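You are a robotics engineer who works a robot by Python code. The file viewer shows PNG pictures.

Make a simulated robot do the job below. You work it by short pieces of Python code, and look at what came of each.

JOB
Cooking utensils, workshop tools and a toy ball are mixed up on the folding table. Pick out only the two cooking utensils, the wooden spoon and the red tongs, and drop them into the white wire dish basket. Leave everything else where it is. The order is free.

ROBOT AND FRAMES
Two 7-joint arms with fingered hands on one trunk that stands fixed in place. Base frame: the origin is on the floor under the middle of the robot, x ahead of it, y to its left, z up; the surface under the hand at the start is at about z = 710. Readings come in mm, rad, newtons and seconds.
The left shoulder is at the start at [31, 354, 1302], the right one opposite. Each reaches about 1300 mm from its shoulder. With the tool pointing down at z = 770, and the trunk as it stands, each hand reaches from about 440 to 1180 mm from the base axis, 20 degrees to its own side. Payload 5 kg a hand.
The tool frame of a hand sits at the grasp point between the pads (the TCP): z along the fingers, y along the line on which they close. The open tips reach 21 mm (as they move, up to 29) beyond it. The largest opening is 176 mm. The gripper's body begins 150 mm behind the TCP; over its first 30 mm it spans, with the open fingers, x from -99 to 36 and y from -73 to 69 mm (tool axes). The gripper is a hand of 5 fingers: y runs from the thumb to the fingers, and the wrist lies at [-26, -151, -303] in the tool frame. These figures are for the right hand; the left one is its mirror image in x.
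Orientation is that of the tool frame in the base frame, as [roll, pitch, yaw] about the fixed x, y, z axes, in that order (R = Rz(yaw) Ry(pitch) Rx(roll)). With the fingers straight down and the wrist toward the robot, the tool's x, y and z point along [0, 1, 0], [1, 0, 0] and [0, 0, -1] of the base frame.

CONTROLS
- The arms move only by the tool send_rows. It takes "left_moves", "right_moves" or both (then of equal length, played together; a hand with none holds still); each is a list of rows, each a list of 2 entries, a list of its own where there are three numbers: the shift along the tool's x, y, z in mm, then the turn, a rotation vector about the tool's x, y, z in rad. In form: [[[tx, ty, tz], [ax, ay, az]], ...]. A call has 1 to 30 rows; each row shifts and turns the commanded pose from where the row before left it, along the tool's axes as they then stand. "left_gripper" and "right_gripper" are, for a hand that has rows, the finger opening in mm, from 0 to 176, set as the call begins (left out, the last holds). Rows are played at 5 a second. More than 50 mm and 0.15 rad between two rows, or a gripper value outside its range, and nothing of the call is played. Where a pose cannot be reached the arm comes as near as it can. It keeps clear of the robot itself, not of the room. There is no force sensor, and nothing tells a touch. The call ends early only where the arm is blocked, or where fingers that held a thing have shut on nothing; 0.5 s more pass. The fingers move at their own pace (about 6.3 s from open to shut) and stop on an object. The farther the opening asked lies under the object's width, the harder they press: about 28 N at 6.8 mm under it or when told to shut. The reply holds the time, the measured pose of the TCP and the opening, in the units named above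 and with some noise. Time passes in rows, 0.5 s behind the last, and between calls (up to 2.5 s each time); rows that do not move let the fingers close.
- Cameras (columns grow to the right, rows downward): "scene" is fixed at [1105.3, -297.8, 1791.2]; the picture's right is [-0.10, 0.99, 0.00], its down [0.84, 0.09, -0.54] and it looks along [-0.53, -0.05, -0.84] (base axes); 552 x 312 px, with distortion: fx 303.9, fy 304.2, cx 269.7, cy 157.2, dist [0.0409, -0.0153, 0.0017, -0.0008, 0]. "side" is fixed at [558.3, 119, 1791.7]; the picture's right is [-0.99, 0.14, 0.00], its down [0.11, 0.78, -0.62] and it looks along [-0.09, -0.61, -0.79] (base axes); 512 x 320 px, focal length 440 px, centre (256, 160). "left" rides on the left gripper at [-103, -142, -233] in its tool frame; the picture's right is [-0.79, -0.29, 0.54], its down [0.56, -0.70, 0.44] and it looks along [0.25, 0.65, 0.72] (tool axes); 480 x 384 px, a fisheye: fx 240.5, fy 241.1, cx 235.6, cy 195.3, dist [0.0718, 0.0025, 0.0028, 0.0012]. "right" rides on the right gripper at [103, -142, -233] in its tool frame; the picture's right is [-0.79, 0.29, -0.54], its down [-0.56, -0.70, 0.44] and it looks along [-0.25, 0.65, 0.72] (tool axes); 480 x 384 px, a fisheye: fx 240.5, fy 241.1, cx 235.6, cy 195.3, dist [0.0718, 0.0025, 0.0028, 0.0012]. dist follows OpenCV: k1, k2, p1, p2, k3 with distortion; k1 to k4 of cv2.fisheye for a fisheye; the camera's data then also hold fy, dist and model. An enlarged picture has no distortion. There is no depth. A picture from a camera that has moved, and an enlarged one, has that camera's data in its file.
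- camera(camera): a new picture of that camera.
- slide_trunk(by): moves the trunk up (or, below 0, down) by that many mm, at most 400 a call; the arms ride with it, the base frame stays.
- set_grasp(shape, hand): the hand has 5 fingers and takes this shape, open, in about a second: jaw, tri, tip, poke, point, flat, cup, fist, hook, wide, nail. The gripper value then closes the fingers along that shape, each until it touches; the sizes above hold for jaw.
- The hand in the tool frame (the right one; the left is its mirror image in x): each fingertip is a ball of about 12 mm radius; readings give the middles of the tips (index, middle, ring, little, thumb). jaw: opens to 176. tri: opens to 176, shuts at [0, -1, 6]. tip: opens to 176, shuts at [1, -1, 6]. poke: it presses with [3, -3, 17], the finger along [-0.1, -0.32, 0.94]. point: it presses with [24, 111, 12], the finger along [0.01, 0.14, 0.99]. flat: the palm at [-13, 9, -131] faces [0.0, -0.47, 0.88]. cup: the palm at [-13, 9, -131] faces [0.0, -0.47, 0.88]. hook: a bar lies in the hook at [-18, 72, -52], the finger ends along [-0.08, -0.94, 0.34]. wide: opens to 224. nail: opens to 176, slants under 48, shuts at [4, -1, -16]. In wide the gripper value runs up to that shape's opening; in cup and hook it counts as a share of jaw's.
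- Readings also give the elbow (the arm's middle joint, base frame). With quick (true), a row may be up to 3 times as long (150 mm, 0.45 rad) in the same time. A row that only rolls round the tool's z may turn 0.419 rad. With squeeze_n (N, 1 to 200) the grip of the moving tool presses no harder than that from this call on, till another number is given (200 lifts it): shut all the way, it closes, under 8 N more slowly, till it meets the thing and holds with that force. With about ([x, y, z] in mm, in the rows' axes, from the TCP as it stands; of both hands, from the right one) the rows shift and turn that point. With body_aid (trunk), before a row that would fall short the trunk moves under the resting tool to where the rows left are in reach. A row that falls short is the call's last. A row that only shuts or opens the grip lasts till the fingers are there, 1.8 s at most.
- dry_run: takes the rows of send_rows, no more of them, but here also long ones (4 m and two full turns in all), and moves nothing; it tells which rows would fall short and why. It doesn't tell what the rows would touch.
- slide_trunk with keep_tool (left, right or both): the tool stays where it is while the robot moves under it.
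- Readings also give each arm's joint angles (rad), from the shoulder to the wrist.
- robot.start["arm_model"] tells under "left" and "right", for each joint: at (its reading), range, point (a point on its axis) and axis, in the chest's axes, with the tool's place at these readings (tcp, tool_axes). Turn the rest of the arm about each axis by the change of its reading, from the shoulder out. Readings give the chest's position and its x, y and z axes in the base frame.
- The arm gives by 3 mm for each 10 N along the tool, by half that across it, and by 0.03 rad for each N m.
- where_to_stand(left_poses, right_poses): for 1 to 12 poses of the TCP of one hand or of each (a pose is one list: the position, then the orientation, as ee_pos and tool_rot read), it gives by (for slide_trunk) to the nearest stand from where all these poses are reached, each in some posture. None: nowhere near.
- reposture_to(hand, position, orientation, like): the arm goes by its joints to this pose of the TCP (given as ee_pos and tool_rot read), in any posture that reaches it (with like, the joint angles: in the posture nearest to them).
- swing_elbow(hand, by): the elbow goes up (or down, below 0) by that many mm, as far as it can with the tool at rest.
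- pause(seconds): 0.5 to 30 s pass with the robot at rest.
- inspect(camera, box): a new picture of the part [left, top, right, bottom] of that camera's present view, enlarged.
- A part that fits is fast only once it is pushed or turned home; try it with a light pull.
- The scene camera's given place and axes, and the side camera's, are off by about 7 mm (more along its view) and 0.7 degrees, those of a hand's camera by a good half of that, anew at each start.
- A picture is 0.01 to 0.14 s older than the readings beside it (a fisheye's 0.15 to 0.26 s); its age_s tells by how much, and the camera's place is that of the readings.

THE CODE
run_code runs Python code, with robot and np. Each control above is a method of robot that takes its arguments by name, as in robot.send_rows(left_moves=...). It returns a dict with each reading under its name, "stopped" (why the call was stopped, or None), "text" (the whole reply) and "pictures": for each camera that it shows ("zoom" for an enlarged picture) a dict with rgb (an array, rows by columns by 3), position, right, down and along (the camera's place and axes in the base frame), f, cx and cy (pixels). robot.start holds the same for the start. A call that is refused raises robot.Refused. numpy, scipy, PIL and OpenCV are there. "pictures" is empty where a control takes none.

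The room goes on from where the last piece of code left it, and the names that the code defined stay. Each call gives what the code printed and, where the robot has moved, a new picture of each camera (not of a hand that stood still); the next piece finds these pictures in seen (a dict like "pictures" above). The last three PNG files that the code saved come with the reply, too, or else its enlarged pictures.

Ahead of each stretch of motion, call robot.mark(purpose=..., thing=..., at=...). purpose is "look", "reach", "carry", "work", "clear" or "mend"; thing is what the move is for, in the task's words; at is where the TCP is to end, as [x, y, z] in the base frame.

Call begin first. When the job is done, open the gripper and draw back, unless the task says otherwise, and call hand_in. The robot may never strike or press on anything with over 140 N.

Request:
begin()

```text
The code runs in /workdir/runs/start0.
time_s: 0.0
left_ee_pos: [762.9, -36.6, 1088.9]
left_tool_rot: [3.141, 0.0, 1.573]
left_grip_width: 175.6
left_shape: jaw
left_fingertips: [[-11.1, 101.0, 6.3], [19.8, 100.5, 6.5], [47.8, 101.0, 0.1], [74.9, 98.6, -32.0], [0.8, -100.9, 3.9]]
left_joint angles: [1.206, 0.045, -0.888, 1.737, 0.454, -1.998, 1.014]
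left_elbow: [501.9, 350.4, 1125.9]
right_ee_pos: [597.6, -696.7, 1088.6]
right_tool_rot: [-3.139, 0.002, 1.566]
right_grip_width: 175.7
right_shape: jaw
right_fingertips: [[10.6, 100.1, 5.9], [-18.3, 100.0, 6.6], [-48.2, 100.7, 0.4], [-74.5, 97.8, -32.3], [-0.3, -101.1, 3.8]]
right_joint angles: [-0.188, 1.3, 0.649, 2.086, 1.29, -1.436, 0.347]
right_elbow: [34.6, -842.9, 1185.1]
trunk travel left (down, up): [-460.0, 341.0]
chest position: [29.5, -0.4, 1301.0]
chest axes: [[0.9983, 0.0, -0.0574], [0.0, 1.0, 0.0001], [0.0574, -0.0001, 0.9983]]
at 0 s; pictures: scene, right, left, side
```

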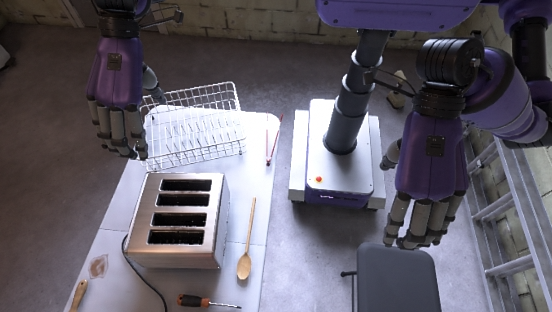

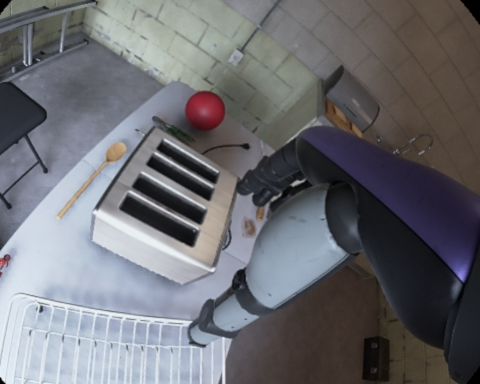

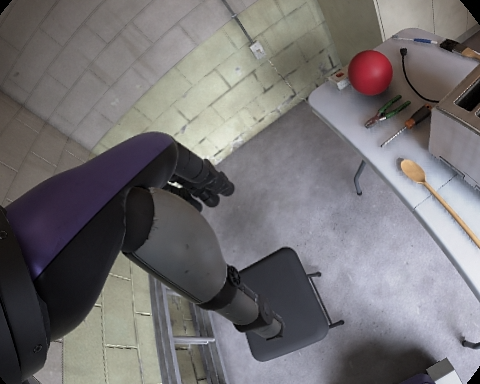

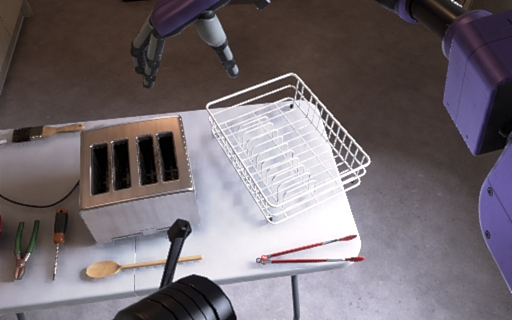

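```python
from PIL import Image
import cv2, json
print({k:(v if k not in('pictures','text') else None) for k,v in robot.start.items()})
for k,v in robot.start['pictures'].items():
    print(k,{a:b for a,b in v.items() if a!='rgb'})
Z={}
Z['side_t']=robot.inspect(camera='side',box=[245,205,373,285])['pictures']['zoom']
Z['side_s']=robot.inspect(camera='side',box=[78,225,214,310])['pictures']['zoom']
Z['scene_t']=robot.inspect(camera='scene',box=[225,105,325,175])['pictures']['zoom']
for k,v in Z.items():
    print(k,v['rgb'].shape,{a:b for a,b in v.items() if a!='rgb'})
```

```text
{'stopped': None, 'text': None, 'time_s': 0.0, 'left_ee_pos': [762.9, -36.6, 1088.9], 'left_tool_rot': [3.141, 0.0, 1.573], 'left_grip_width': 175.6, 'left_shape': 'jaw', 'left_fingertips': [[-11.1, 101.0, 6.3], [19.8, 100.5, 6.5], [47.8, 101.0, 0.1], [74.9, 98.6, -32.0], [0.8, -100.9, 3.9]], 'left_joint angles': [1.206, 0.045, -0.888, 1.737, 0.454, -1.998, 1.014], 'left_elbow': [501.9, 350.4, 1125.9], 'right_ee_pos': [597.6, -696.7, 1088.6], 'right_tool_rot': [-3.139, 0.002, 1.566], 'right_grip_width': 175.7, 'right_shape': 'jaw', 'right_fingertips': [[10.6, 100.1, 5.9], [-18.3, 100.0, 6.6], [-48.2, 100.7, 0.4], [-74.5, 97.8, -32.3], [-0.3, -101.1, 3.8]], 'right_joint angles': [-0.188, 1.3, 0.649, 2.086, 1.29, -1.436, 0.347], 'right_elbow': [34.6, -842.9, 1185.1], 'trunk travel left (down, up)': [-460.0, 341.0], 'chest position': [29.5, -0.4, 1301.0], 'chest axes': [[0.9983, 0.0, -0.0574], [0.0, 1.0, 0.0001], [0.0574, -0.0001, 0.9983]], 'pictures': None, 'arm_model': {'left': {'at': [1.20602, 0.04538, -0.88872, 1.73643, 0.45431, -1.99805, 1.01421], 'range': [[-1.15192, 2.96706], [-0.40143, 2.56563], [-2.56563, 2.56563], [0.03491, 2.51327], [-2.86234, 2.86234], [-2.00713, 2.00713], [-3.00197,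 3.00197]], 'point': [[1.3, 268.5, -0.3], [1.3, 354.2, -0.3], [141.9, 361.0, -51.6], [478.9, 348.4, -150.1], [527.9, 231.5, -66.3], [556.5, -10.5, 130.7], [592.6, -10.5, 89.2]], 'axis': [[0.0, -1.0, 0.0001], [0.3432, 0.0001, 0.9392], [-0.9383, -0.0454, 0.3429], [-0.2396, -0.6298, -0.7389], [-0.0913, 0.7723, -0.6287], [-0.6395, -0.5294, -0.5575], [-0.6569, -0.0004, 0.754]], 'slides': [False, False, False, False, False, False, False], 'tcp': [728.3, -36.7, -160.5], 'tool_axes': [[-0.0012, 1.0, -0.0005], [0.9975, 0.0012, 0.0709], [0.0709, -0.0004, -0.9975]]}, 'right': {'at': [-0.1878, 1.30062, 0.64996, 2.08532, 1.28997, -1.43588, 0.3468], 'range': [[-1.15192, 2.96706], [-0.40143, 2.56563], [-2.56563, 2.56563], [0.03491, 2.51327], [-2.86234, 2.86234], [-2.00713, 2.00713], [-3.00197, 3.00197]], 'point': [[1.3, -268.3, -0.2], [1.3, -354.0, -0.2], [-5.6, -498.4, -39.6], [10.9, -841.1, -115.3], [142.3, -825.6, -40.7], [390.8, -721.0, 119.1], [426.9, -721.3, 77.6]], 'axis': [[0.0, -1.0, 0.0001], [-0.985, 0.0, 0.1726], [-0.0461, -0.9638, -0.2627], [-0.4636, -0.2124, 0.8602], [0.793, 0.3337, 0.5097], [0.2514, -0.9413, 0.2252], [0.6566, -0.0051, -0.7542]], 'slides': [False, False, False, False, False, False, False], 'tcp': [562.6, -696.3, -172.3], 'tool_axes': [[0.0053, 1.0, -0.0022], [0.9975, -0.0051, 0.0705], [0.0705, -0.0026, -0.9975]]}}}
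scene {'position': array([1105.3, -297.8, 1791.2]), 'right': array([-0.102 ,  0.9948,  0.    ]), 'down': array([ 0.8398,  0.0861, -0.536 ]), 'along': array([-0.5332, -0.0547, -0.8442]), 'f': 303.9, 'cx': 269.7, 'cy': 157.2, 'fy': 304.2, 'dist': array([ 0.0409, -0.0153,  0.0017, -0.0008,  0.    ]), 'model': 'radial', 'age_s': 0.114}
right {'position': array([ 455.2, -592.5, 1320.4]), 'right': array([ 0.2859, -0.791 ,  0.5408]), 'down': array([-0.7067, -0.5553, -0.4386]), 'along': array([ 0.6473, -0.2567, -0.7178]), 'f': 240.5, 'cx': 235.6, 'cy': 195.3, 'fy': 241.1, 'dist': array([0.0718, 0.0025, 0.0028, 0.0012]), 'model': 'fisheye', 'age_s': 0.232}
left {'position': array([ 620.2, -141. , 1321.9]), 'right': array([-0.2872, -0.7907, -0.5406]), 'down': array([-0.7026,  0.5574, -0.4421]), 'along': array([ 0.651 ,  0.2528, -0.7157]), 'f': 240.5, 'cx': 235.6, 'cy': 195.3, 'fy': 241.1, 'dist': array([0.0718, 0.0025, 0.0028, 0.0012]), 'model': 'fisheye', 'age_s': 0.201}
side {'position': array([ 558.3,  119. , 1791.7]), 'right': array([-0.9898,  0.1422,  0.    ]), 'down': array([ 0.1121,  0.78  , -0.6157]), 'along': array([-0.0876, -0.6094, -0.788 ]), 'f': 439.6, 'cx': 256.0, 'cy': 160.0, 'age_s': 0.111}
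side_t (320, 512, 3) {'position': array([ 558.3,  119. , 1791.7]), 'right': array([-0.9898,  0.1422,  0.    ]), 'down': array([ 0.1121,  0.78  , -0.6157]), 'along': array([-0.0876, -0.6094, -0.788 ]), 'f': 1758.4, 'cx': 44.0, 'cy': -180.0, 'age_s': 0.111}
side_s (320, 512, 3) {'position': array([ 558.3,  119. , 1791.7]), 'right': array([-0.9898,  0.1422,  0.    ]), 'down': array([ 0.1121,  0.78  , -0.6157]), 'along': array([-0.0876, -0.6094, -0.788 ]), 'f': 1655.0, 'cx': 670.1, 'cy': -244.7, 'age_s': 0.111}
scene_t (315, 552, 3) {'position': array([1105.3, -297.8, 1791.2]), 'right': array([-0.102 ,  0.9948,  0.    ]), 'down': array([ 0.8398,  0.0861, -0.536 ]), 'along': array([-0.5332, -0.0547, -0.8442]), 'f': 1367.6, 'cx': 252.0, 'cy': 234.4, 'age_s': 0.114}
at 0 s; pictures: 002_zoom.png, 003_zoom.png, 004_zoom.png
```

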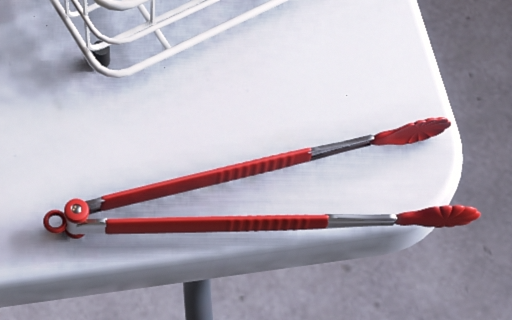

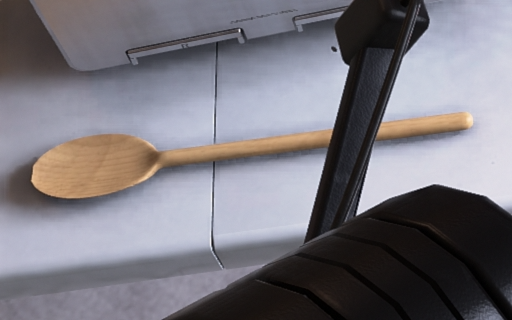

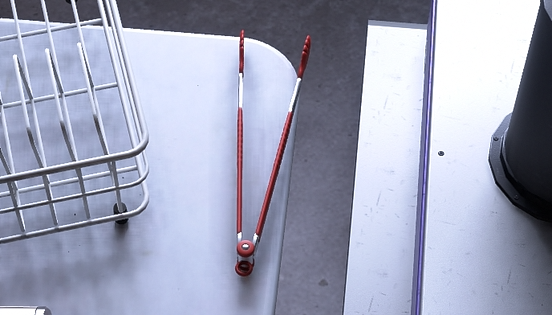

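```python
Z['scene_s']=robot.inspect(camera='scene',box=[150,185,325,290])['pictures']['zoom']
Z['scene_b']=robot.inspect(camera='scene',box=[105,70,295,180])['pictures']['zoom']
Z['side_b']=robot.inspect(camera='side',box=[155,62,425,232])['pictures']['zoom']
S=robot.start['pictures']
def ray(p,u,v):
    f=p['f'];fy=p.get('fy',f)
    K=np.array([[f,0,p['cx']],[0,fy,p['cy']],[0,0,1.]])
    pt=np.array([[[u,v]]],float)
    if p.get('model')=='fisheye': x,y=cv2.fisheye.undistortPoints(pt,K,np.array(p['dist'],float))[0,0]
    elif p.get('dist') is not None: x,y=cv2.undistortPoints(pt,K,np.array(p['dist'],float))[0,0]
    else: x,y=(u-p['cx'])/f,(v-p['cy'])/fy
    d=x*p['right']+y*p['down']+p['along']
    return np.array(p['position'],float),d/np.linalg.norm(d)
def onz(p,u,v,z):
    o,d=ray(p,u,v);return o+d*(z-o[2])/d[2]
def tri(*obs):
    A=np.zeros((3,3));b=np.zeros(3);rs=[ray(*o) for o in obs]
    for o,d in rs:
        M=np.eye(3)-np.outer(d,d);A+=M;b+=M@o
    x=np.linalg.solve(A,b)
    return x.round(1),[round(float(np.linalg.norm(np.cross(x-o,d))),1) for o,d in rs]
def proj(p,X):
    X=np.atleast_2d(np.array(X,float))-p['position']
    c=np.stack([X@p['right'],X@p['down'],X@p['along']],1)
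    f=p['f'];fy=p.get('fy',f)
    K=np.array([[f,0,p['cx']],[0,fy,p['cy']],[0,0,1.]])
    if p.get('model')=='fisheye': return cv2.fisheye.projectPoints(c[:,None,:],np.zeros(3),np.zeros(3),K,np.array(p['dist'],float))[0][:,0]
    return cv2.projectPoints(c,np.zeros(3),np.zeros(3),K,np.array(p.get('dist',np.zeros(5)),float))[0][:,0]
np.set_printoptions(precision=3,suppress=True)
print('hinge top',tri((Z['side_t'],76,209),(Z['scene_t'],245,246)))
print('ring',tri((Z['side_t'],55,221),(Z['scene_t'],244,268)))
print('tipA',tri((Z['side_t'],450,123),(Z['scene_t'],242,31)))
print('tipB',tri((Z['side_t'],480,214),(Z['scene_t'],309,36)))
print('redendA',tri((Z['side_t'],310,150),(Z['scene_t'],240,108)))
print('redendB',tri((Z['side_t'],327,216),(Z['scene_t'],291,112)))
```

```text
hinge top (array([ 466.9, -368.4,  757.9]), [1.8, 1.8])
ring (array([ 480.6, -368.3,  743.5]), [1.2, 1.2])
tipA (array([ 210.9, -398.4,  749. ]), [1.8, 1.8])
tipB (array([ 210.8, -331.7,  749.7]), [1.5, 1.5])
redendA (array([ 308.6, -390.3,  751.8]), [1.2, 1.2])
redendB (array([ 309.7, -341.7,  754.1]), [0.7, 0.7])
at 0 s; pictures: 005_zoom.png, 006_zoom.png, 007_zoom.png
```

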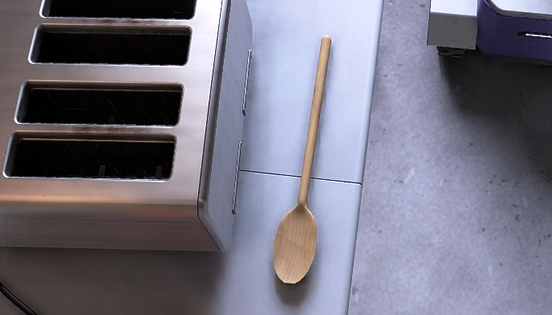

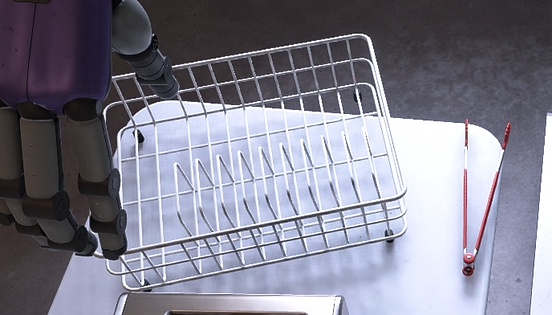

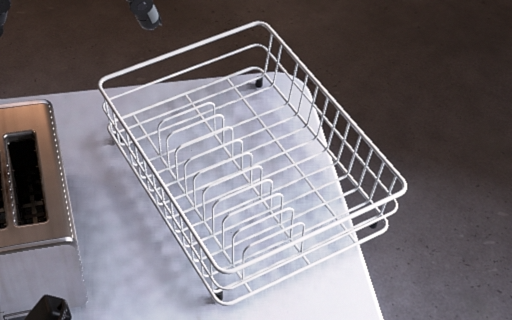

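```python
Z['r_s']=robot.inspect(camera='right',box=[20,120,170,240])['pictures']['zoom']
Z['l_s']=robot.inspect(camera='left',box=[350,145,480,260])['pictures']['zoom']
Z['r_b']=robot.inspect(camera='right',box=[0,234,180,384])['pictures']['zoom']
for k in ['r_s','l_s','r_b']:
    v=Z[k];print(k,v['rgb'].shape,{a:b for a,b in v.items() if a!='rgb'})
print('spoon end',tri((Z['side_s'],471,120),(Z['scene_s'],327,37)))
print('spoon tip',tri((Z['side_s'],32,174),(Z['scene_s'],290,283)))
print('spoon neck',tri((Z['side_s'],160,159),(Z['scene_s'],302,206)))
print('seam edge',tri((Z['side_s'],212,238),(Z['scene_s'],358,183)))
print('basket foot',tri((Z['side_b'],217,298),(Z['scene_b'],390,240)))
print('basket foot off',tri((Z['side_b'],374,226),(Z['scene_b'],357,99)))
print('basket foot far',tri((Z['side_b'],259,86),(Z['scene_b'],140,141)))
print('basket rim near-robot-left',tri((Z['side_b'],405,187),(Z['scene_b'],367,36)))
print('basket rim front-left',tri((Z['side_b'],225,271),(Z['scene_b'],404,195)))
```

```text
r_s (480, 480, 3) {'position': array([ 455.2, -592.5, 1320.4]), 'right': array([ 0.286, -0.791,  0.541]), 'down': array([-0.707, -0.555, -0.439]), 'along': array([ 0.647, -0.257, -0.718]), 'f': 534.3, 'cx': 628.7, 'cy': 285.7, 'age_s': 0.232}
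l_s (480, 480, 3) {'position': array([ 620.2, -141. , 1321.9]), 'right': array([-0.287, -0.791, -0.541]), 'down': array([-0.703,  0.557, -0.442]), 'along': array([ 0.651,  0.253, -0.716]), 'f': 516.1, 'cx': -261.2, 'cy': 217.2, 'age_s': 0.201}
r_b (480, 480, 3) {'position': array([ 455.2, -592.5, 1320.4]), 'right': array([ 0.286, -0.791,  0.541]), 'down': array([-0.707, -0.555, -0.439]), 'along': array([ 0.647, -0.257, -0.718]), 'f': 242.3, 'cx': 519.5, 'cy': -40.0, 'age_s': 0.232}
spoon end (array([ 622. , -403.7,  732.4]), [1.4, 1.4])
spoon tip (array([ 917.5, -405. ,  736.6]), [2.3, 2.3])
spoon neck (array([ 833.5, -404.6,  733.7]), [1.7, 1.7])
seam edge (array([ 798.8, -345.2,  727.4]), [0.9, 0.9])
basket foot (array([ 433.7, -486.9,  732.2]), [1.0, 1.0])
basket foot off (array([ 168.5, -581.8,  729.5]), [1.5, 1.5])
basket foot far (array([ 290. , -904.6,  732.3]), [0.2, 0.2])
basket rim near-robot-left (array([ 153.8, -555.6,  857.3]), [0.2, 0.2])
basket rim front-left (array([ 430.6, -460.4,  844.7]), [0.7, 0.7])
at 0 s; pictures: 008_zoom.png, 009_zoom.png, 010_zoom.png
```

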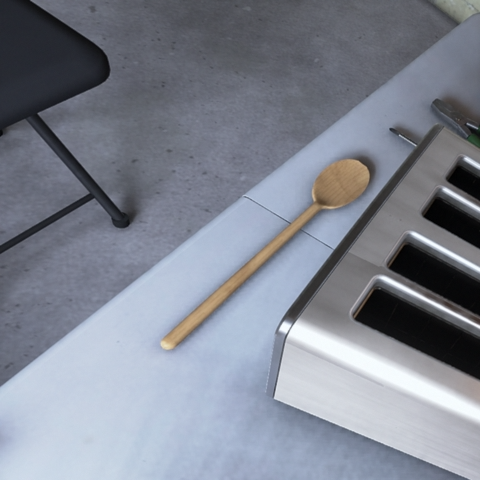

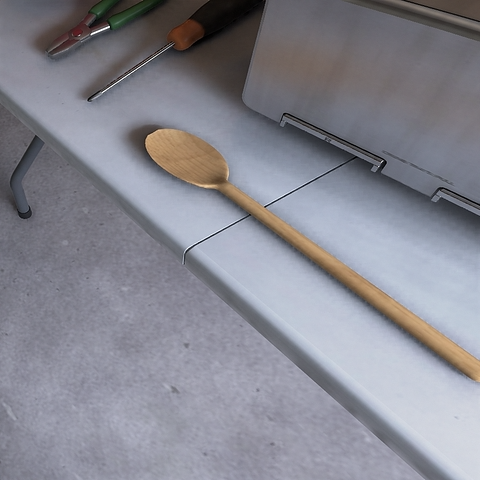

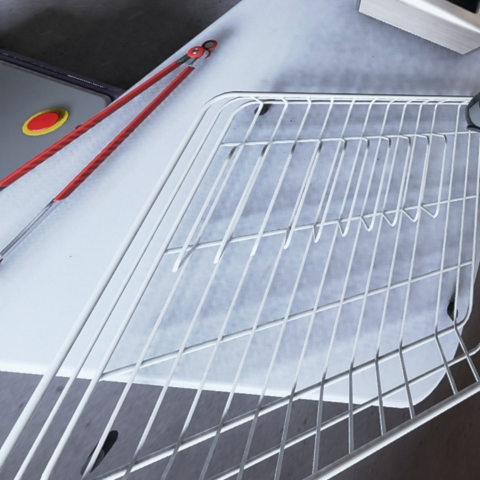

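```python
print('spoon tip r/l',tri((Z['r_s'],361,162),(Z['l_s'],150,135)))
print('spoon neck r/l',tri((Z['r_s'],318,206),(Z['l_s'],224,187)))
print('seam edge r/l',tri((Z['r_s'],246,197),(Z['l_s'],187,249)))
print('screwdriver tip r/l',tri((Z['r_s'],389,128),(Z['l_s'],88,100)))
Z['side_h']=robot.inspect(camera='side',box=[110,10,260,100])['pictures']['zoom']
Z['scene_hr']=robot.inspect(camera='scene',box=[70,70,200,170])['pictures']['zoom']
Z['scene_hl']=robot.inspect(camera='scene',box=[350,130,480,260])['pictures']['zoom']
from scipy.spatial.transform import Rotation as Rot
def RM(rpy): return Rot.from_euler('xyz',rpy).as_matrix()
def tips(r,h):
    return np.array(r[h+'_ee_pos'])+np.array(r[h+'_fingertips'])@RM(r[h+'_tool_rot']).T
def draw(p,pts,name,scale=2,rad=None):
    im=cv2.resize(p['rgb'],None,fx=scale,fy=scale,interpolation=cv2.INTER_CUBIC).copy()
    pts=np.atleast_2d(pts)
    for X,(u,v) in zip(pts,proj(p,pts)):
        c=(int((u+.5)*scale),int((v+.5)*scale))
        cv2.circle(im,c,2,(0,255,0),-1)
        if rad: cv2.circle(im,c,int(rad*scale*p['f']/((X-p['position'])@p['along'])),(0,255,0),1)
    Image.fromarray(im).save(name)
draw(Z['side_h'],tips(robot.start,'right'),'a.png',rad=12)
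draw(Z['scene_hr'],tips(robot.start,'right'),'b.png',rad=12)
draw(Z['scene_hl'],tips(robot.start,'left'),'c.png',rad=12)
```

```text
spoon tip r/l (array([ 923. , -406.7,  704.3]), [3.5, 3.5])
spoon neck r/l (array([ 834.9, -410. ,  701.6]), [3.9, 3.9])
seam edge r/l (array([ 802.5, -347.5,  689.3]), [4.7, 4.7])
screwdriver tip r/l (array([1004.7, -397.3,  700.4]), [5.2, 5.2])
at 0 s; pictures: a.png, b.png, c.png
```

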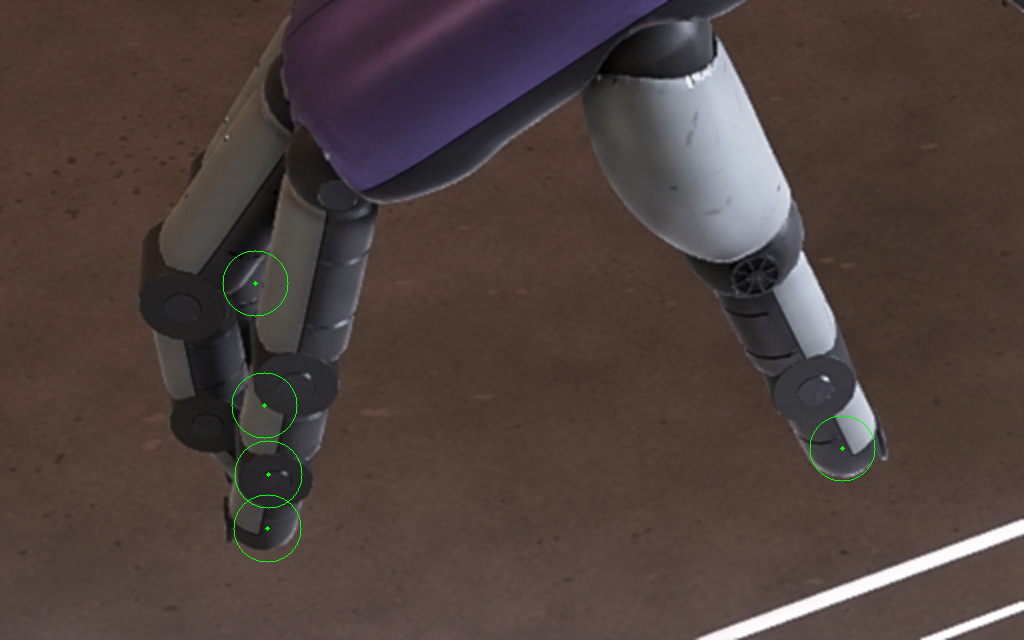

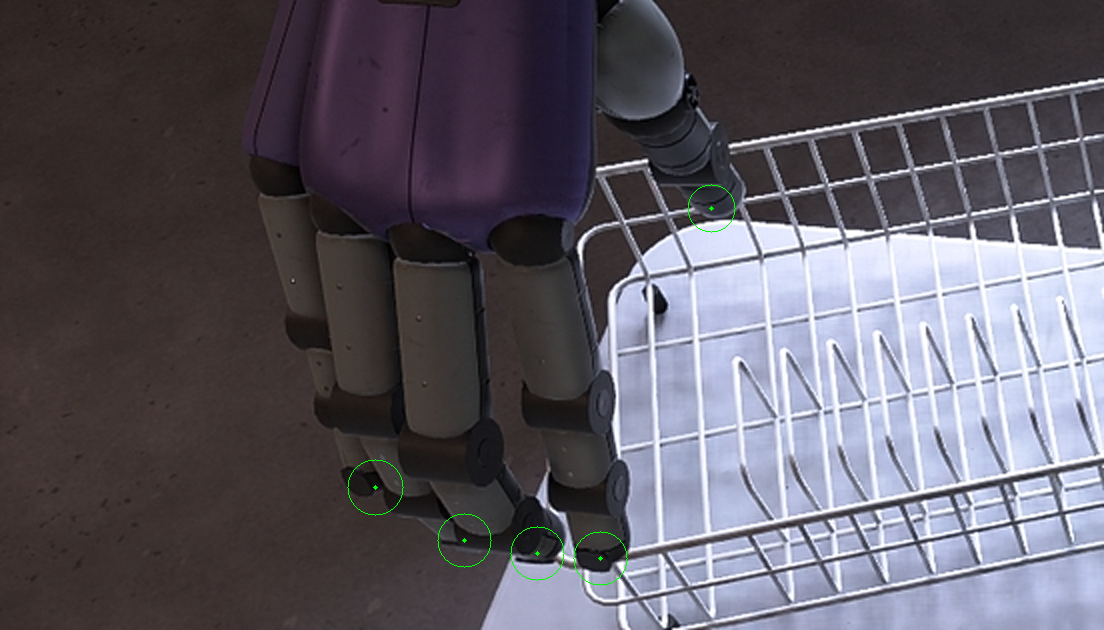

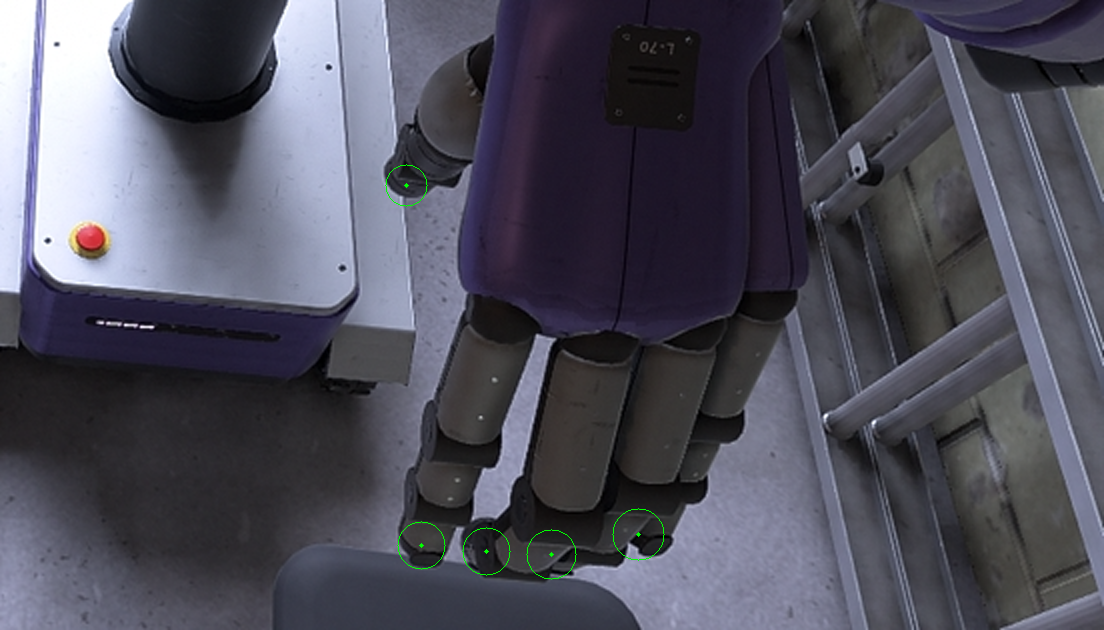

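```python
Z['side_to']=robot.inspect(camera='side',box=[50,170,242,290])['pictures']['zoom']
Z['scene_to']=robot.inspect(camera='scene',box=[90,165,340,312])['pictures']['zoom']
Z['r_to']=robot.inspect(camera='right',box=[50,100,230,280])['pictures']['zoom']
def show(p,name,scale=2,grid=0):
    im=cv2.resize(p['rgb'],None,fx=scale,fy=scale,interpolation=cv2.INTER_CUBIC).copy()
    Image.fromarray(im).save(name)
show(Z['side_to'],'a.png');show(Z['scene_to'],'b.png');show(Z['r_to'],'c.png')
```

```text
at 0 s; pictures: a.png, b.png, c.png
```

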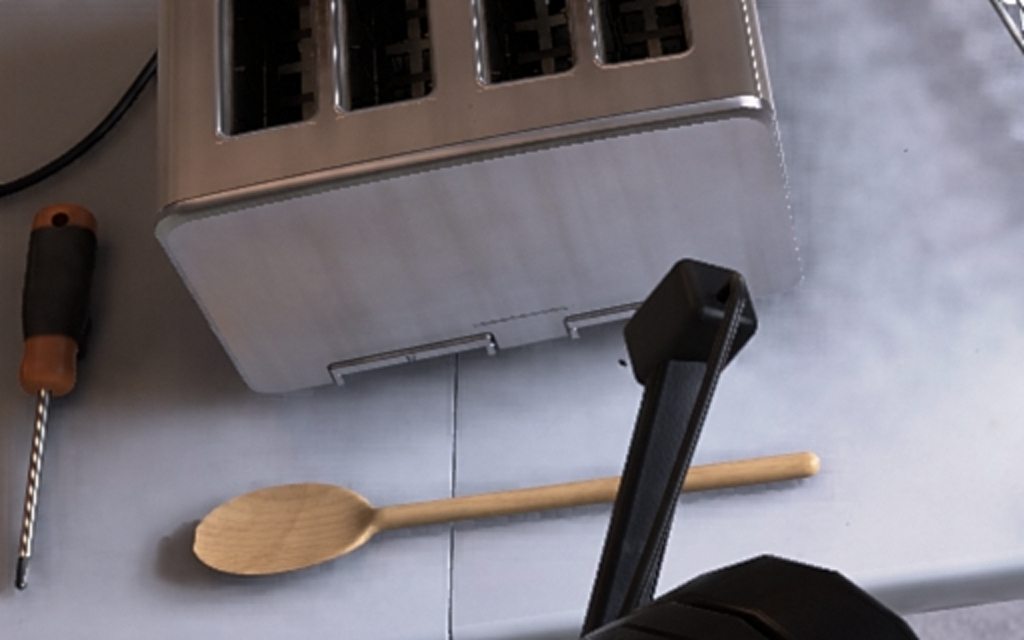

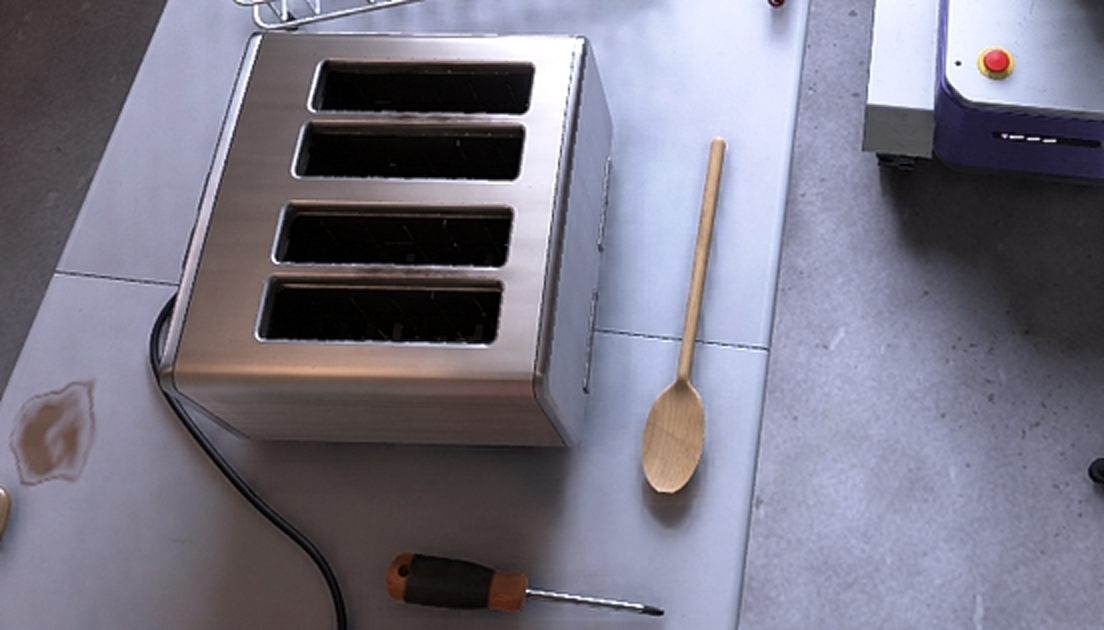

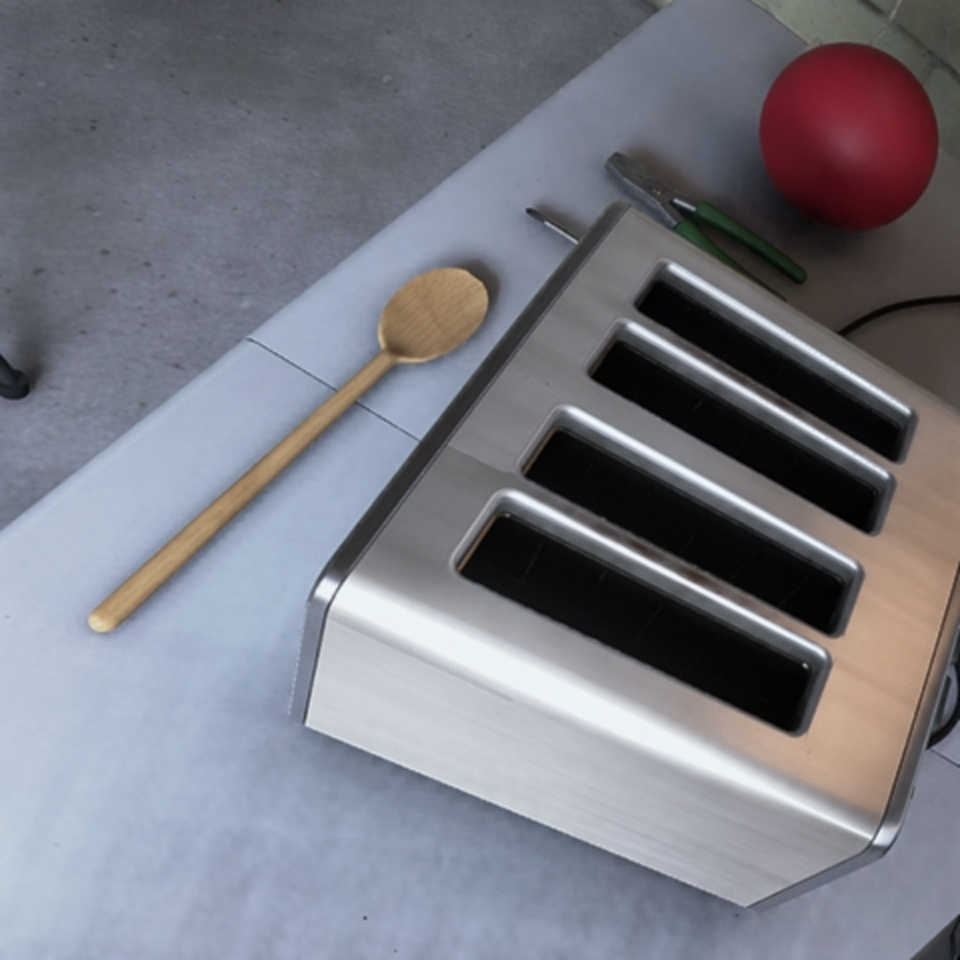

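```python
from scipy.optimize import least_squares
CAMS=['scene','side','right','left']
def corr(p,cam,x=None):
    x=CAL[cam] if x is None else x
    A=np.stack([p['right'],p['down'],p['along']],1)
    U,_,Vt=np.linalg.svd(A);A=U@Vt
    q=dict(p);q['position']=np.array(p['position'])+A@x[:3]
    B=A@Rot.from_rotvec(x[3:]).as_matrix()
    q['right'],q['down'],q['along']=B.T
    return q
CAL={c:np.zeros(6) for c in CAMS}
OBS=[];KNOWN={}
def ob(name,cam,p,u,v,s=1,sig=1.0):
    OBS.append((name,cam,p,(u+.5)/s-.5,(v+.5)/s-.5,sig))  # sig in mm
ob('sp_end','side',Z['side_to'],812,463,2);ob('sp_end','scene',Z['scene_to'],718,144,2);ob('sp_end','right',Z['r_to'],100,621,2)
ob('sp_neck','side',Z['side_to'],378,519,2);ob('sp_neck','scene',Z['scene_to'],683,381,2);ob('sp_neck','right',Z['r_to'],390,357,2);ob('sp_neck','left',Z['l_s'],223,186)
ob('sp_tip','side',Z['side_to'],194,538,2);ob('sp_tip','scene',Z['scene_to'],666,492,2);ob('sp_tip','right',Z['r_to'],475,276,2);ob('sp_tip','left',Z['l_s'],153,132)
ob('sd','side',Z['side_to'],21,587,2);ob('sd','scene',Z['scene_to'],663,612,2);ob('sd','right',Z['r_to'],528,210,2);ob('sd','left',Z['l_s'],88,100)
ob('seam','side',Z['side_s'],212,238,1,3);ob('seam','scene',Z['scene_s'],358,183,1,3);ob('seam','right',Z['r_to'],255,340,2,3);ob('seam','left',Z['l_s'],188,248,1,3)
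ob('rivet','side',Z['side_t'],76,209);ob('rivet','scene',Z['scene_t'],245,246);ob('rivet','right',Z['r_b'],196,51)
ob('ring','side',Z['side_t'],55,221);ob('ring','scene',Z['scene_t'],244,268,1,2);ob('ring','right',Z['r_b'],210,45,1,2)
ob('tipA','side',Z['side_t'],450,123);ob('tipA','scene',Z['scene_t'],242,31)
ob('tipB','side',Z['side_t'],480,214);ob('tipB','scene',Z['scene_t'],309,36)
ob('redA','side',Z['side_t'],310,150);ob('redA','scene',Z['scene_t'],240,108)
ob('redB','side',Z['side_t'],327,216);ob('redB','scene',Z['scene_t'],291,112)
ob('slot1','side',Z['side_to'],219,138,2,2);ob('slot1','scene',Z['scene_to'],494,345,2,2);ob('slot1','right',Z['r_to'],667,259,2,2)
ob('slot4','side',Z['side_to'],692,52,2,2);ob('slot4','scene',Z['scene_to'],533,63,2,2);ob('slot4','right',Z['r_to'],452,566,2,2)
ob('slot4b','scene',Z['scene_to'],320,61,2,2);ob('slot4b','right',Z['r_to'],803,735,2,2)
ob('slot1b','scene',Z['scene_to'],255,341,2,2);ob('slot1b','right',Z['r_to'],918,413,2,2)
ob('fFL','side',Z['side_b'],217,297,1,2);ob('fFL','scene',Z['scene_b'],390,238,1,2);ob('fFL','right',Z['r_b'],266,106,1,3)
ob('fBL','side',Z['side_b'],374,225,1,2);ob('fBL','scene',Z['scene_b'],357,98,1,2);ob('fBL','right',Z['r_b'],111,437,1,2)
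ob('fBR','side',Z['side_b'],259,85,1,2);ob('fBR','scene',Z['scene_b'],140,139,1,2);ob('fBR','right',Z['r_b'],452,306,1,2)
T=tips(robot.start,'right');TL=tips(robot.start,'left')
KNOWN.update(rth=T[4],rix=T[0],lth=TL[4],lix=TL[0])
ob('rth','side',Z['side_h'],842,444,2,2);ob('rix','side',Z['side_h'],265,519,2,2)
ob('rth','scene',Z['scene_hr'],716,196,2,2.5);ob('rix','scene',Z['scene_hr'],602,547,2,2.5)
ob('lth','scene',Z['scene_hl'],407,178,2,2.5);ob('lix','scene',Z['scene_hl'],424,542,2,2.5)
def BA(verbose=True):
    global PTS
    names=sorted({o[0] for o in OBS if o[0] not in KNOWN})
    X0=[tri(*[(o[2],o[3],o[4]) for o in OBS if o[0]==n])[0] for n in names]
    pre=[]
    for n,c,p,u,v,s in OBS:
        A=np.stack([p['right'],p['down'],p['along']],1);U,_,Vt=np.linalg.svd(A);A=U@Vt
        o,d=ray(p,u,v);pre.append((n,CAMS.index(c),o,A,A.T@d,s))
    sig=np.array([[4,4,8,.007,.007,.007]]*2+[[2.4,2.4,4.5,.004,.004,.004]]*2)
    def res(x):
        C=x[:24].reshape(4,6)*sig;P=dict(zip(names,x[24:].reshape(-1,3)));P.update(KNOWN)
        Rs=Rot.from_rotvec(C[:,3:]).as_matrix();r=[x[:24]]
        for n,i,o,A,dc,s in pre:
            r.append(np.cross(P[n]-o-A@C[i,:3],A@Rs[i]@dc)/s)
        return np.concatenate(r)
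    sol=least_squares(res,np.r_[np.zeros(24),np.ravel(X0)])
    C=sol.x[:24].reshape(4,6)*sig
    for c,x in zip(CAMS,C):CAL[c]=x
    PTS=dict(zip(names,sol.x[24:].reshape(-1,3)))
    sd=np.sqrt(np.diag(np.linalg.inv(sol.jac.T@sol.jac)))[24:].reshape(-1,3)
    rr=np.linalg.norm(sol.fun[24:].reshape(-1,3),axis=1)
    if verbose:
        for c in CAMS:print(c,CAL[c][:3].round(1),np.degrees(CAL[c][3:]).round(2))
        for n,s in zip(names,sd):print(n,PTS[n].round(1),s.round(1),[round(float(r*o[5]),1) for r,o in zip(rr,OBS) if o[0]==n])
        for n in KNOWN:print(n,[round(float(r*o[5]),1) for r,o in zip(rr,OBS) if o[0]==n])
BA()
Z['r_h']=robot.inspect(camera='right',box=[130,140,350,360])['pictures']['zoom']
Z['l_h']=robot.inspect(camera='left',box=[130,140,350,360])['pictures']['zoom']
draw(corr(Z['r_h'],'right'),T,'a.png',rad=12);draw(corr(Z['l_h'],'left'),TL,'b.png',rad=12)
```

```text
scene [4.1 2.  0.2] [-0.16 -0.38 -0.28]
side [-1.3  0.2  3.5] [-0.05  0.19 -0.34]
right [ 1.1 -2.9  0.2] [0.25 0.1  0.4 ]
left [ 1.  -0.  -2.2] [0.01 0.14 0.02]
fBL [ 161.6 -592.2  714.2] [3.8 2.8 5.9] [1.1, 0.5, 1.6]
fBR [ 282.5 -922.   714.7] [3.5 5.  6.7] [0.5, 2.2, 1.9]
fFL [ 429.2 -494.7  718.3] [2.5 2.3 5.1] [0.4, 1.0, 3.1]
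redA [ 301.8 -397.3  734.4] [2.7 2.  4.8] [0.2, 0.2]
redB [ 302.9 -348.   737. ] [2.7 1.9 4.8] [0.7, 0.7]
ring [ 475.8 -374.6  725.1] [1.9 1.8 4.1] [0.2, 1.0, 0.8]
rivet [ 462.1 -374.3  740.4] [1.8 1.6 3.6] [0.5, 0.5, 0.3]
sd [1000.8 -398.7  712. ] [2.  1.7 3.8] [0.3, 0.4, 0.3, 0.4]
seam [ 798.7 -349.   707.7] [2.3 2.2 5.1] [1.4, 1.4, 1.3, 1.6]
slot1 [ 868.3 -521.4  891.6] [1.9 2.  3.4] [1.0, 0.9, 0.4]
slot1b [ 883.1 -684.7  892.6] [2.2 2.5 3.7] [0.5, 0.5]
slot4 [ 653.1 -538.9  894.6] [1.7 2.  3.4] [1.5, 2.0, 0.6]
slot4b [ 668.1 -703.8  894.2] [2.  2.5 4. ] [0.7, 0.7]
sp_end [ 622.3 -409.2  714.9] [1.6 1.6 3.6] [0.7, 1.2, 1.2]
sp_neck [ 832.9 -409.3  714.9] [1.6 1.6 3.6] [0.2, 0.2, 0.1, 0.1]
sp_tip [ 918.7 -409.4  719. ] [1.8 1.7 3.6] [0.5, 0.3, 0.2, 0.4]
tipA [ 202.4 -406.4  730.8] [3.3 2.2 5.2] [0.4, 0.4]
tipB [ 202.1 -338.7  731.8] [3.3 2.  5.3] [0.0, 0.0]
rth [1.5, 1.0]
rix [1.7, 1.9]
lth [1.5]
lix [1.4]
at 0 s; pictures: a.png, b.png
```

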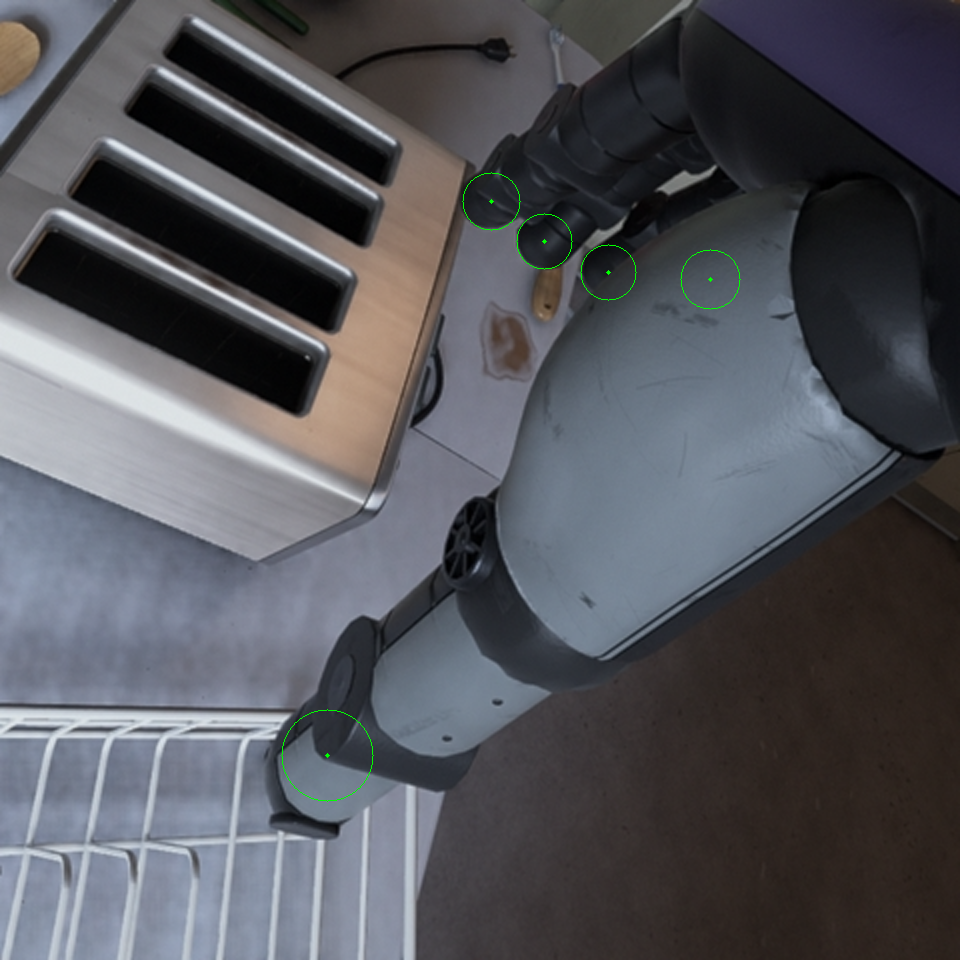

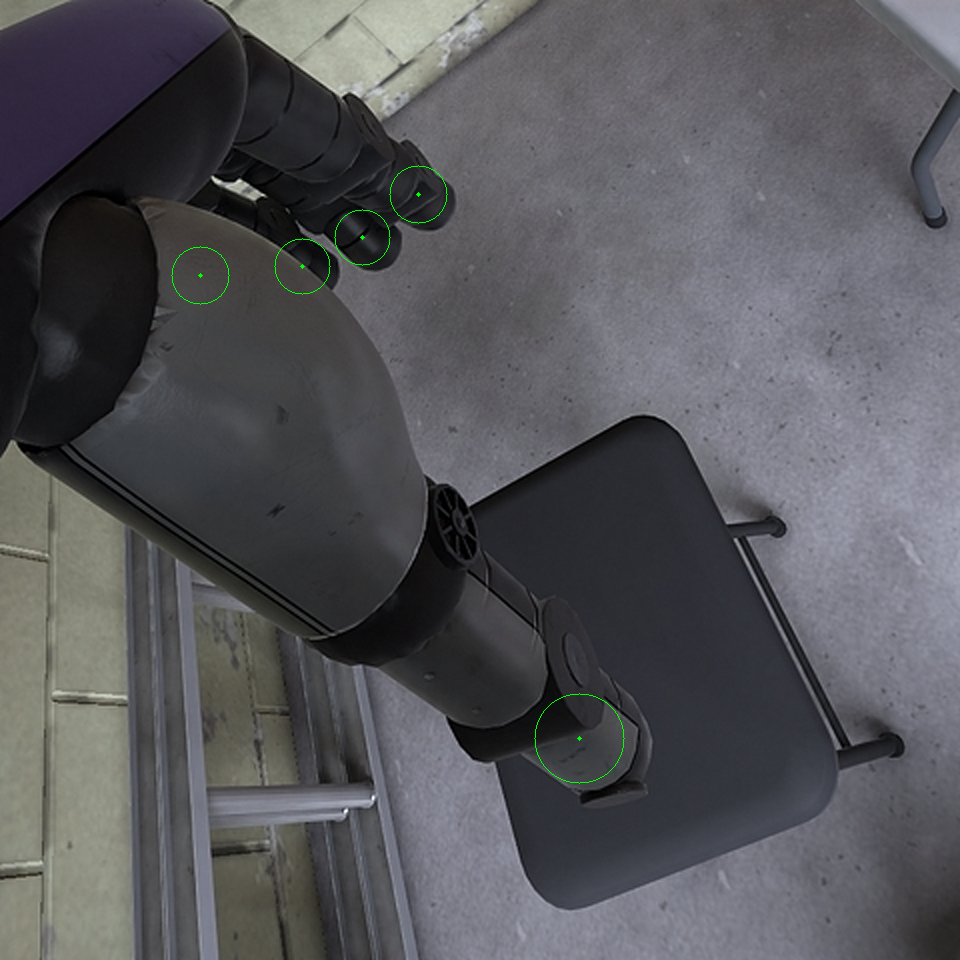

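```python
KNOWN.update(rmid=T[1],lmid=TL[1])
ob('rix','right',Z['r_h'],491,202,2,1.5);ob('rmid','right',Z['r_h'],545,242,2,1.5);ob('rth','right',Z['r_h'],316,762,2,2)
ob('lix','left',Z['l_h'],427,200,2,1.5);ob('lmid','left',Z['l_h'],373,242,2,1.5);ob('lth','left',Z['l_h'],602,738,2,2)
BA()
c=lambda k:corr(Z[k],{'sid':'side','sce':'scene','r':'right','l':'left'}[k[:3] if k[1]!='_' else k[0]])
for uv,z in [((165,222),885),((772,112),885),((255,392),720),((800,285),720)]:
    print('toaster',onz(c('side_to'),uv[0]/2,uv[1]/2,z))
for uv,z in [((548,385),880),((588,42),880),((574,444),720)]:
    print('toaster sc',onz(c('scene_to'),uv[0]/2,uv[1]/2,z))
print('handle w',onz(c('scene_s'),305,150,715),onz(c('scene_s'),315,150,715))
def ortho(p,z,x0,x1,y0,y1,s=1.5):
    xs=np.arange(x0,x1,1/s);ys=np.arange(y0,y1,1/s)
    X,Y=np.meshgrid(xs,ys,indexing='ij')
    uv=proj(p,np.stack([X.ravel(),Y.ravel(),np.full(X.size,z)],1)).reshape(*X.shape,2).astype(np.float32)
    im=cv2.remap(p['rgb'],uv[...,0],uv[...,1],cv2.INTER_CUBIC)
    for x in range(int(np.ceil(x0/100))*100,x1,100):
        for y in range(int(np.ceil(y0/100))*100,y1,100):
            cv2.drawMarker(im,(int((y-y0)*s),int((x-x0)*s)),(0,200,0),cv2.MARKER_CROSS,10)
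            cv2.putText(im,f'{x},{y}',(int((y-y0)*s)+3,int((x-x0)*s)+12),0,.35,(0,160,0))
    return im
Z['side_b2']=robot.inspect(camera='side',box=[215,105,375,205])['pictures']['zoom']
Z['scene_b2']=robot.inspect(camera='scene',box=[140,100,260,168])['pictures']['zoom']
Image.fromarray(ortho(c('side_b'),835,100,620,-1000,-420)).save('a.png')
show(Z['side_b2'],'b.png');show(Z['scene_b2'],'c.png')
```

```text
scene [ 4.1  1.4 -0.3] [-0.23 -0.37 -0.29]
side [-0.8 -0.   3.1] [-0.07  0.13 -0.29]
right [ 1.7 -3.2  0.7] [0.31 0.07 0.42]
left [-2.6 -1.4 -4.7] [0.06 0.13 0.19]
fBL [ 162.4 -592.1  713.5] [3.4 2.5 5.6] [1.1, 0.5, 1.6]
fBR [ 283.5 -921.8  714.3] [3.1 4.6 6.4] [0.4, 2.2, 2.0]
fFL [ 430.1 -494.4  718.2] [2.1 2.1 4.7] [0.5, 1.0, 3.2]
redA [ 302.6 -397.1  734.1] [2.3 1.8 4.4] [0.2, 0.2]
redB [ 303.7 -347.7  736.7] [2.3 1.7 4.4] [0.7, 0.7]
ring [ 476.7 -374.3  725.1] [1.6 1.6 3.7] [0.2, 1.0, 0.8]
rivet [ 463.  -374.   740.5] [1.4 1.4 3.1] [0.5, 0.5, 0.3]
sd [1001.8 -398.3  712.9] [1.8 1.4 3. ] [0.2, 0.5, 0.5, 0.7]
seam [ 799.6 -348.5  708.1] [2.1 2.  4.6] [1.6, 1.2, 1.4, 1.9]
slot1 [ 869.  -521.2  892.1] [1.8 1.7 2.9] [1.0, 0.9, 0.4]
slot1b [ 883.9 -684.3  893.1] [2.2 2.1 3.2] [0.5, 0.5]
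slot4 [ 653.9 -538.7  894.9] [1.5 1.7 3. ] [1.5, 1.9, 0.6]
slot4b [ 669.  -703.5  894.5] [1.8 2.1 3.6] [0.6, 0.6]
sp_end [ 623.3 -408.9  715.1] [1.3 1.3 3. ] [0.7, 1.2, 1.1]
sp_neck [ 833.8 -408.9  715.4] [1.4 1.3 2.9] [0.2, 0.1, 0.1, 0.1]
sp_tip [ 919.6 -409.   719.7] [1.6 1.4 2.9] [0.5, 0.3, 0.2, 0.2]
tipA [ 203.2 -406.2  730.4] [2.8 2.  4.8] [0.4, 0.4]
tipB [ 202.9 -338.5  731.3] [2.8 1.9 4.9] [0.1, 0.1]
rth [1.2, 1.1, 2.3]
rix [1.1, 2.2, 0.5]
lth [1.1, 2.4]
lix [1.8, 0.6]
rmid [0.6]
lmid [0.9]
toaster [ 891.13  -482.305  885.   ]
toaster [ 619.35  -504.513  885.   ]
toaster [ 896.919 -483.904  720.   ]
toaster [ 621.941 -507.768  720.   ]
toaster sc [ 888.384 -481.872  880.   ]
toaster sc [ 622.875 -505.01   880.   ]
toaster sc [ 892.611 -485.422  720.   ]
handle w [ 768.724 -414.468  715.   ] [ 767.428 -402.63   715.   ]
at 0 s; pictures: a.png, b.png, c.png
```

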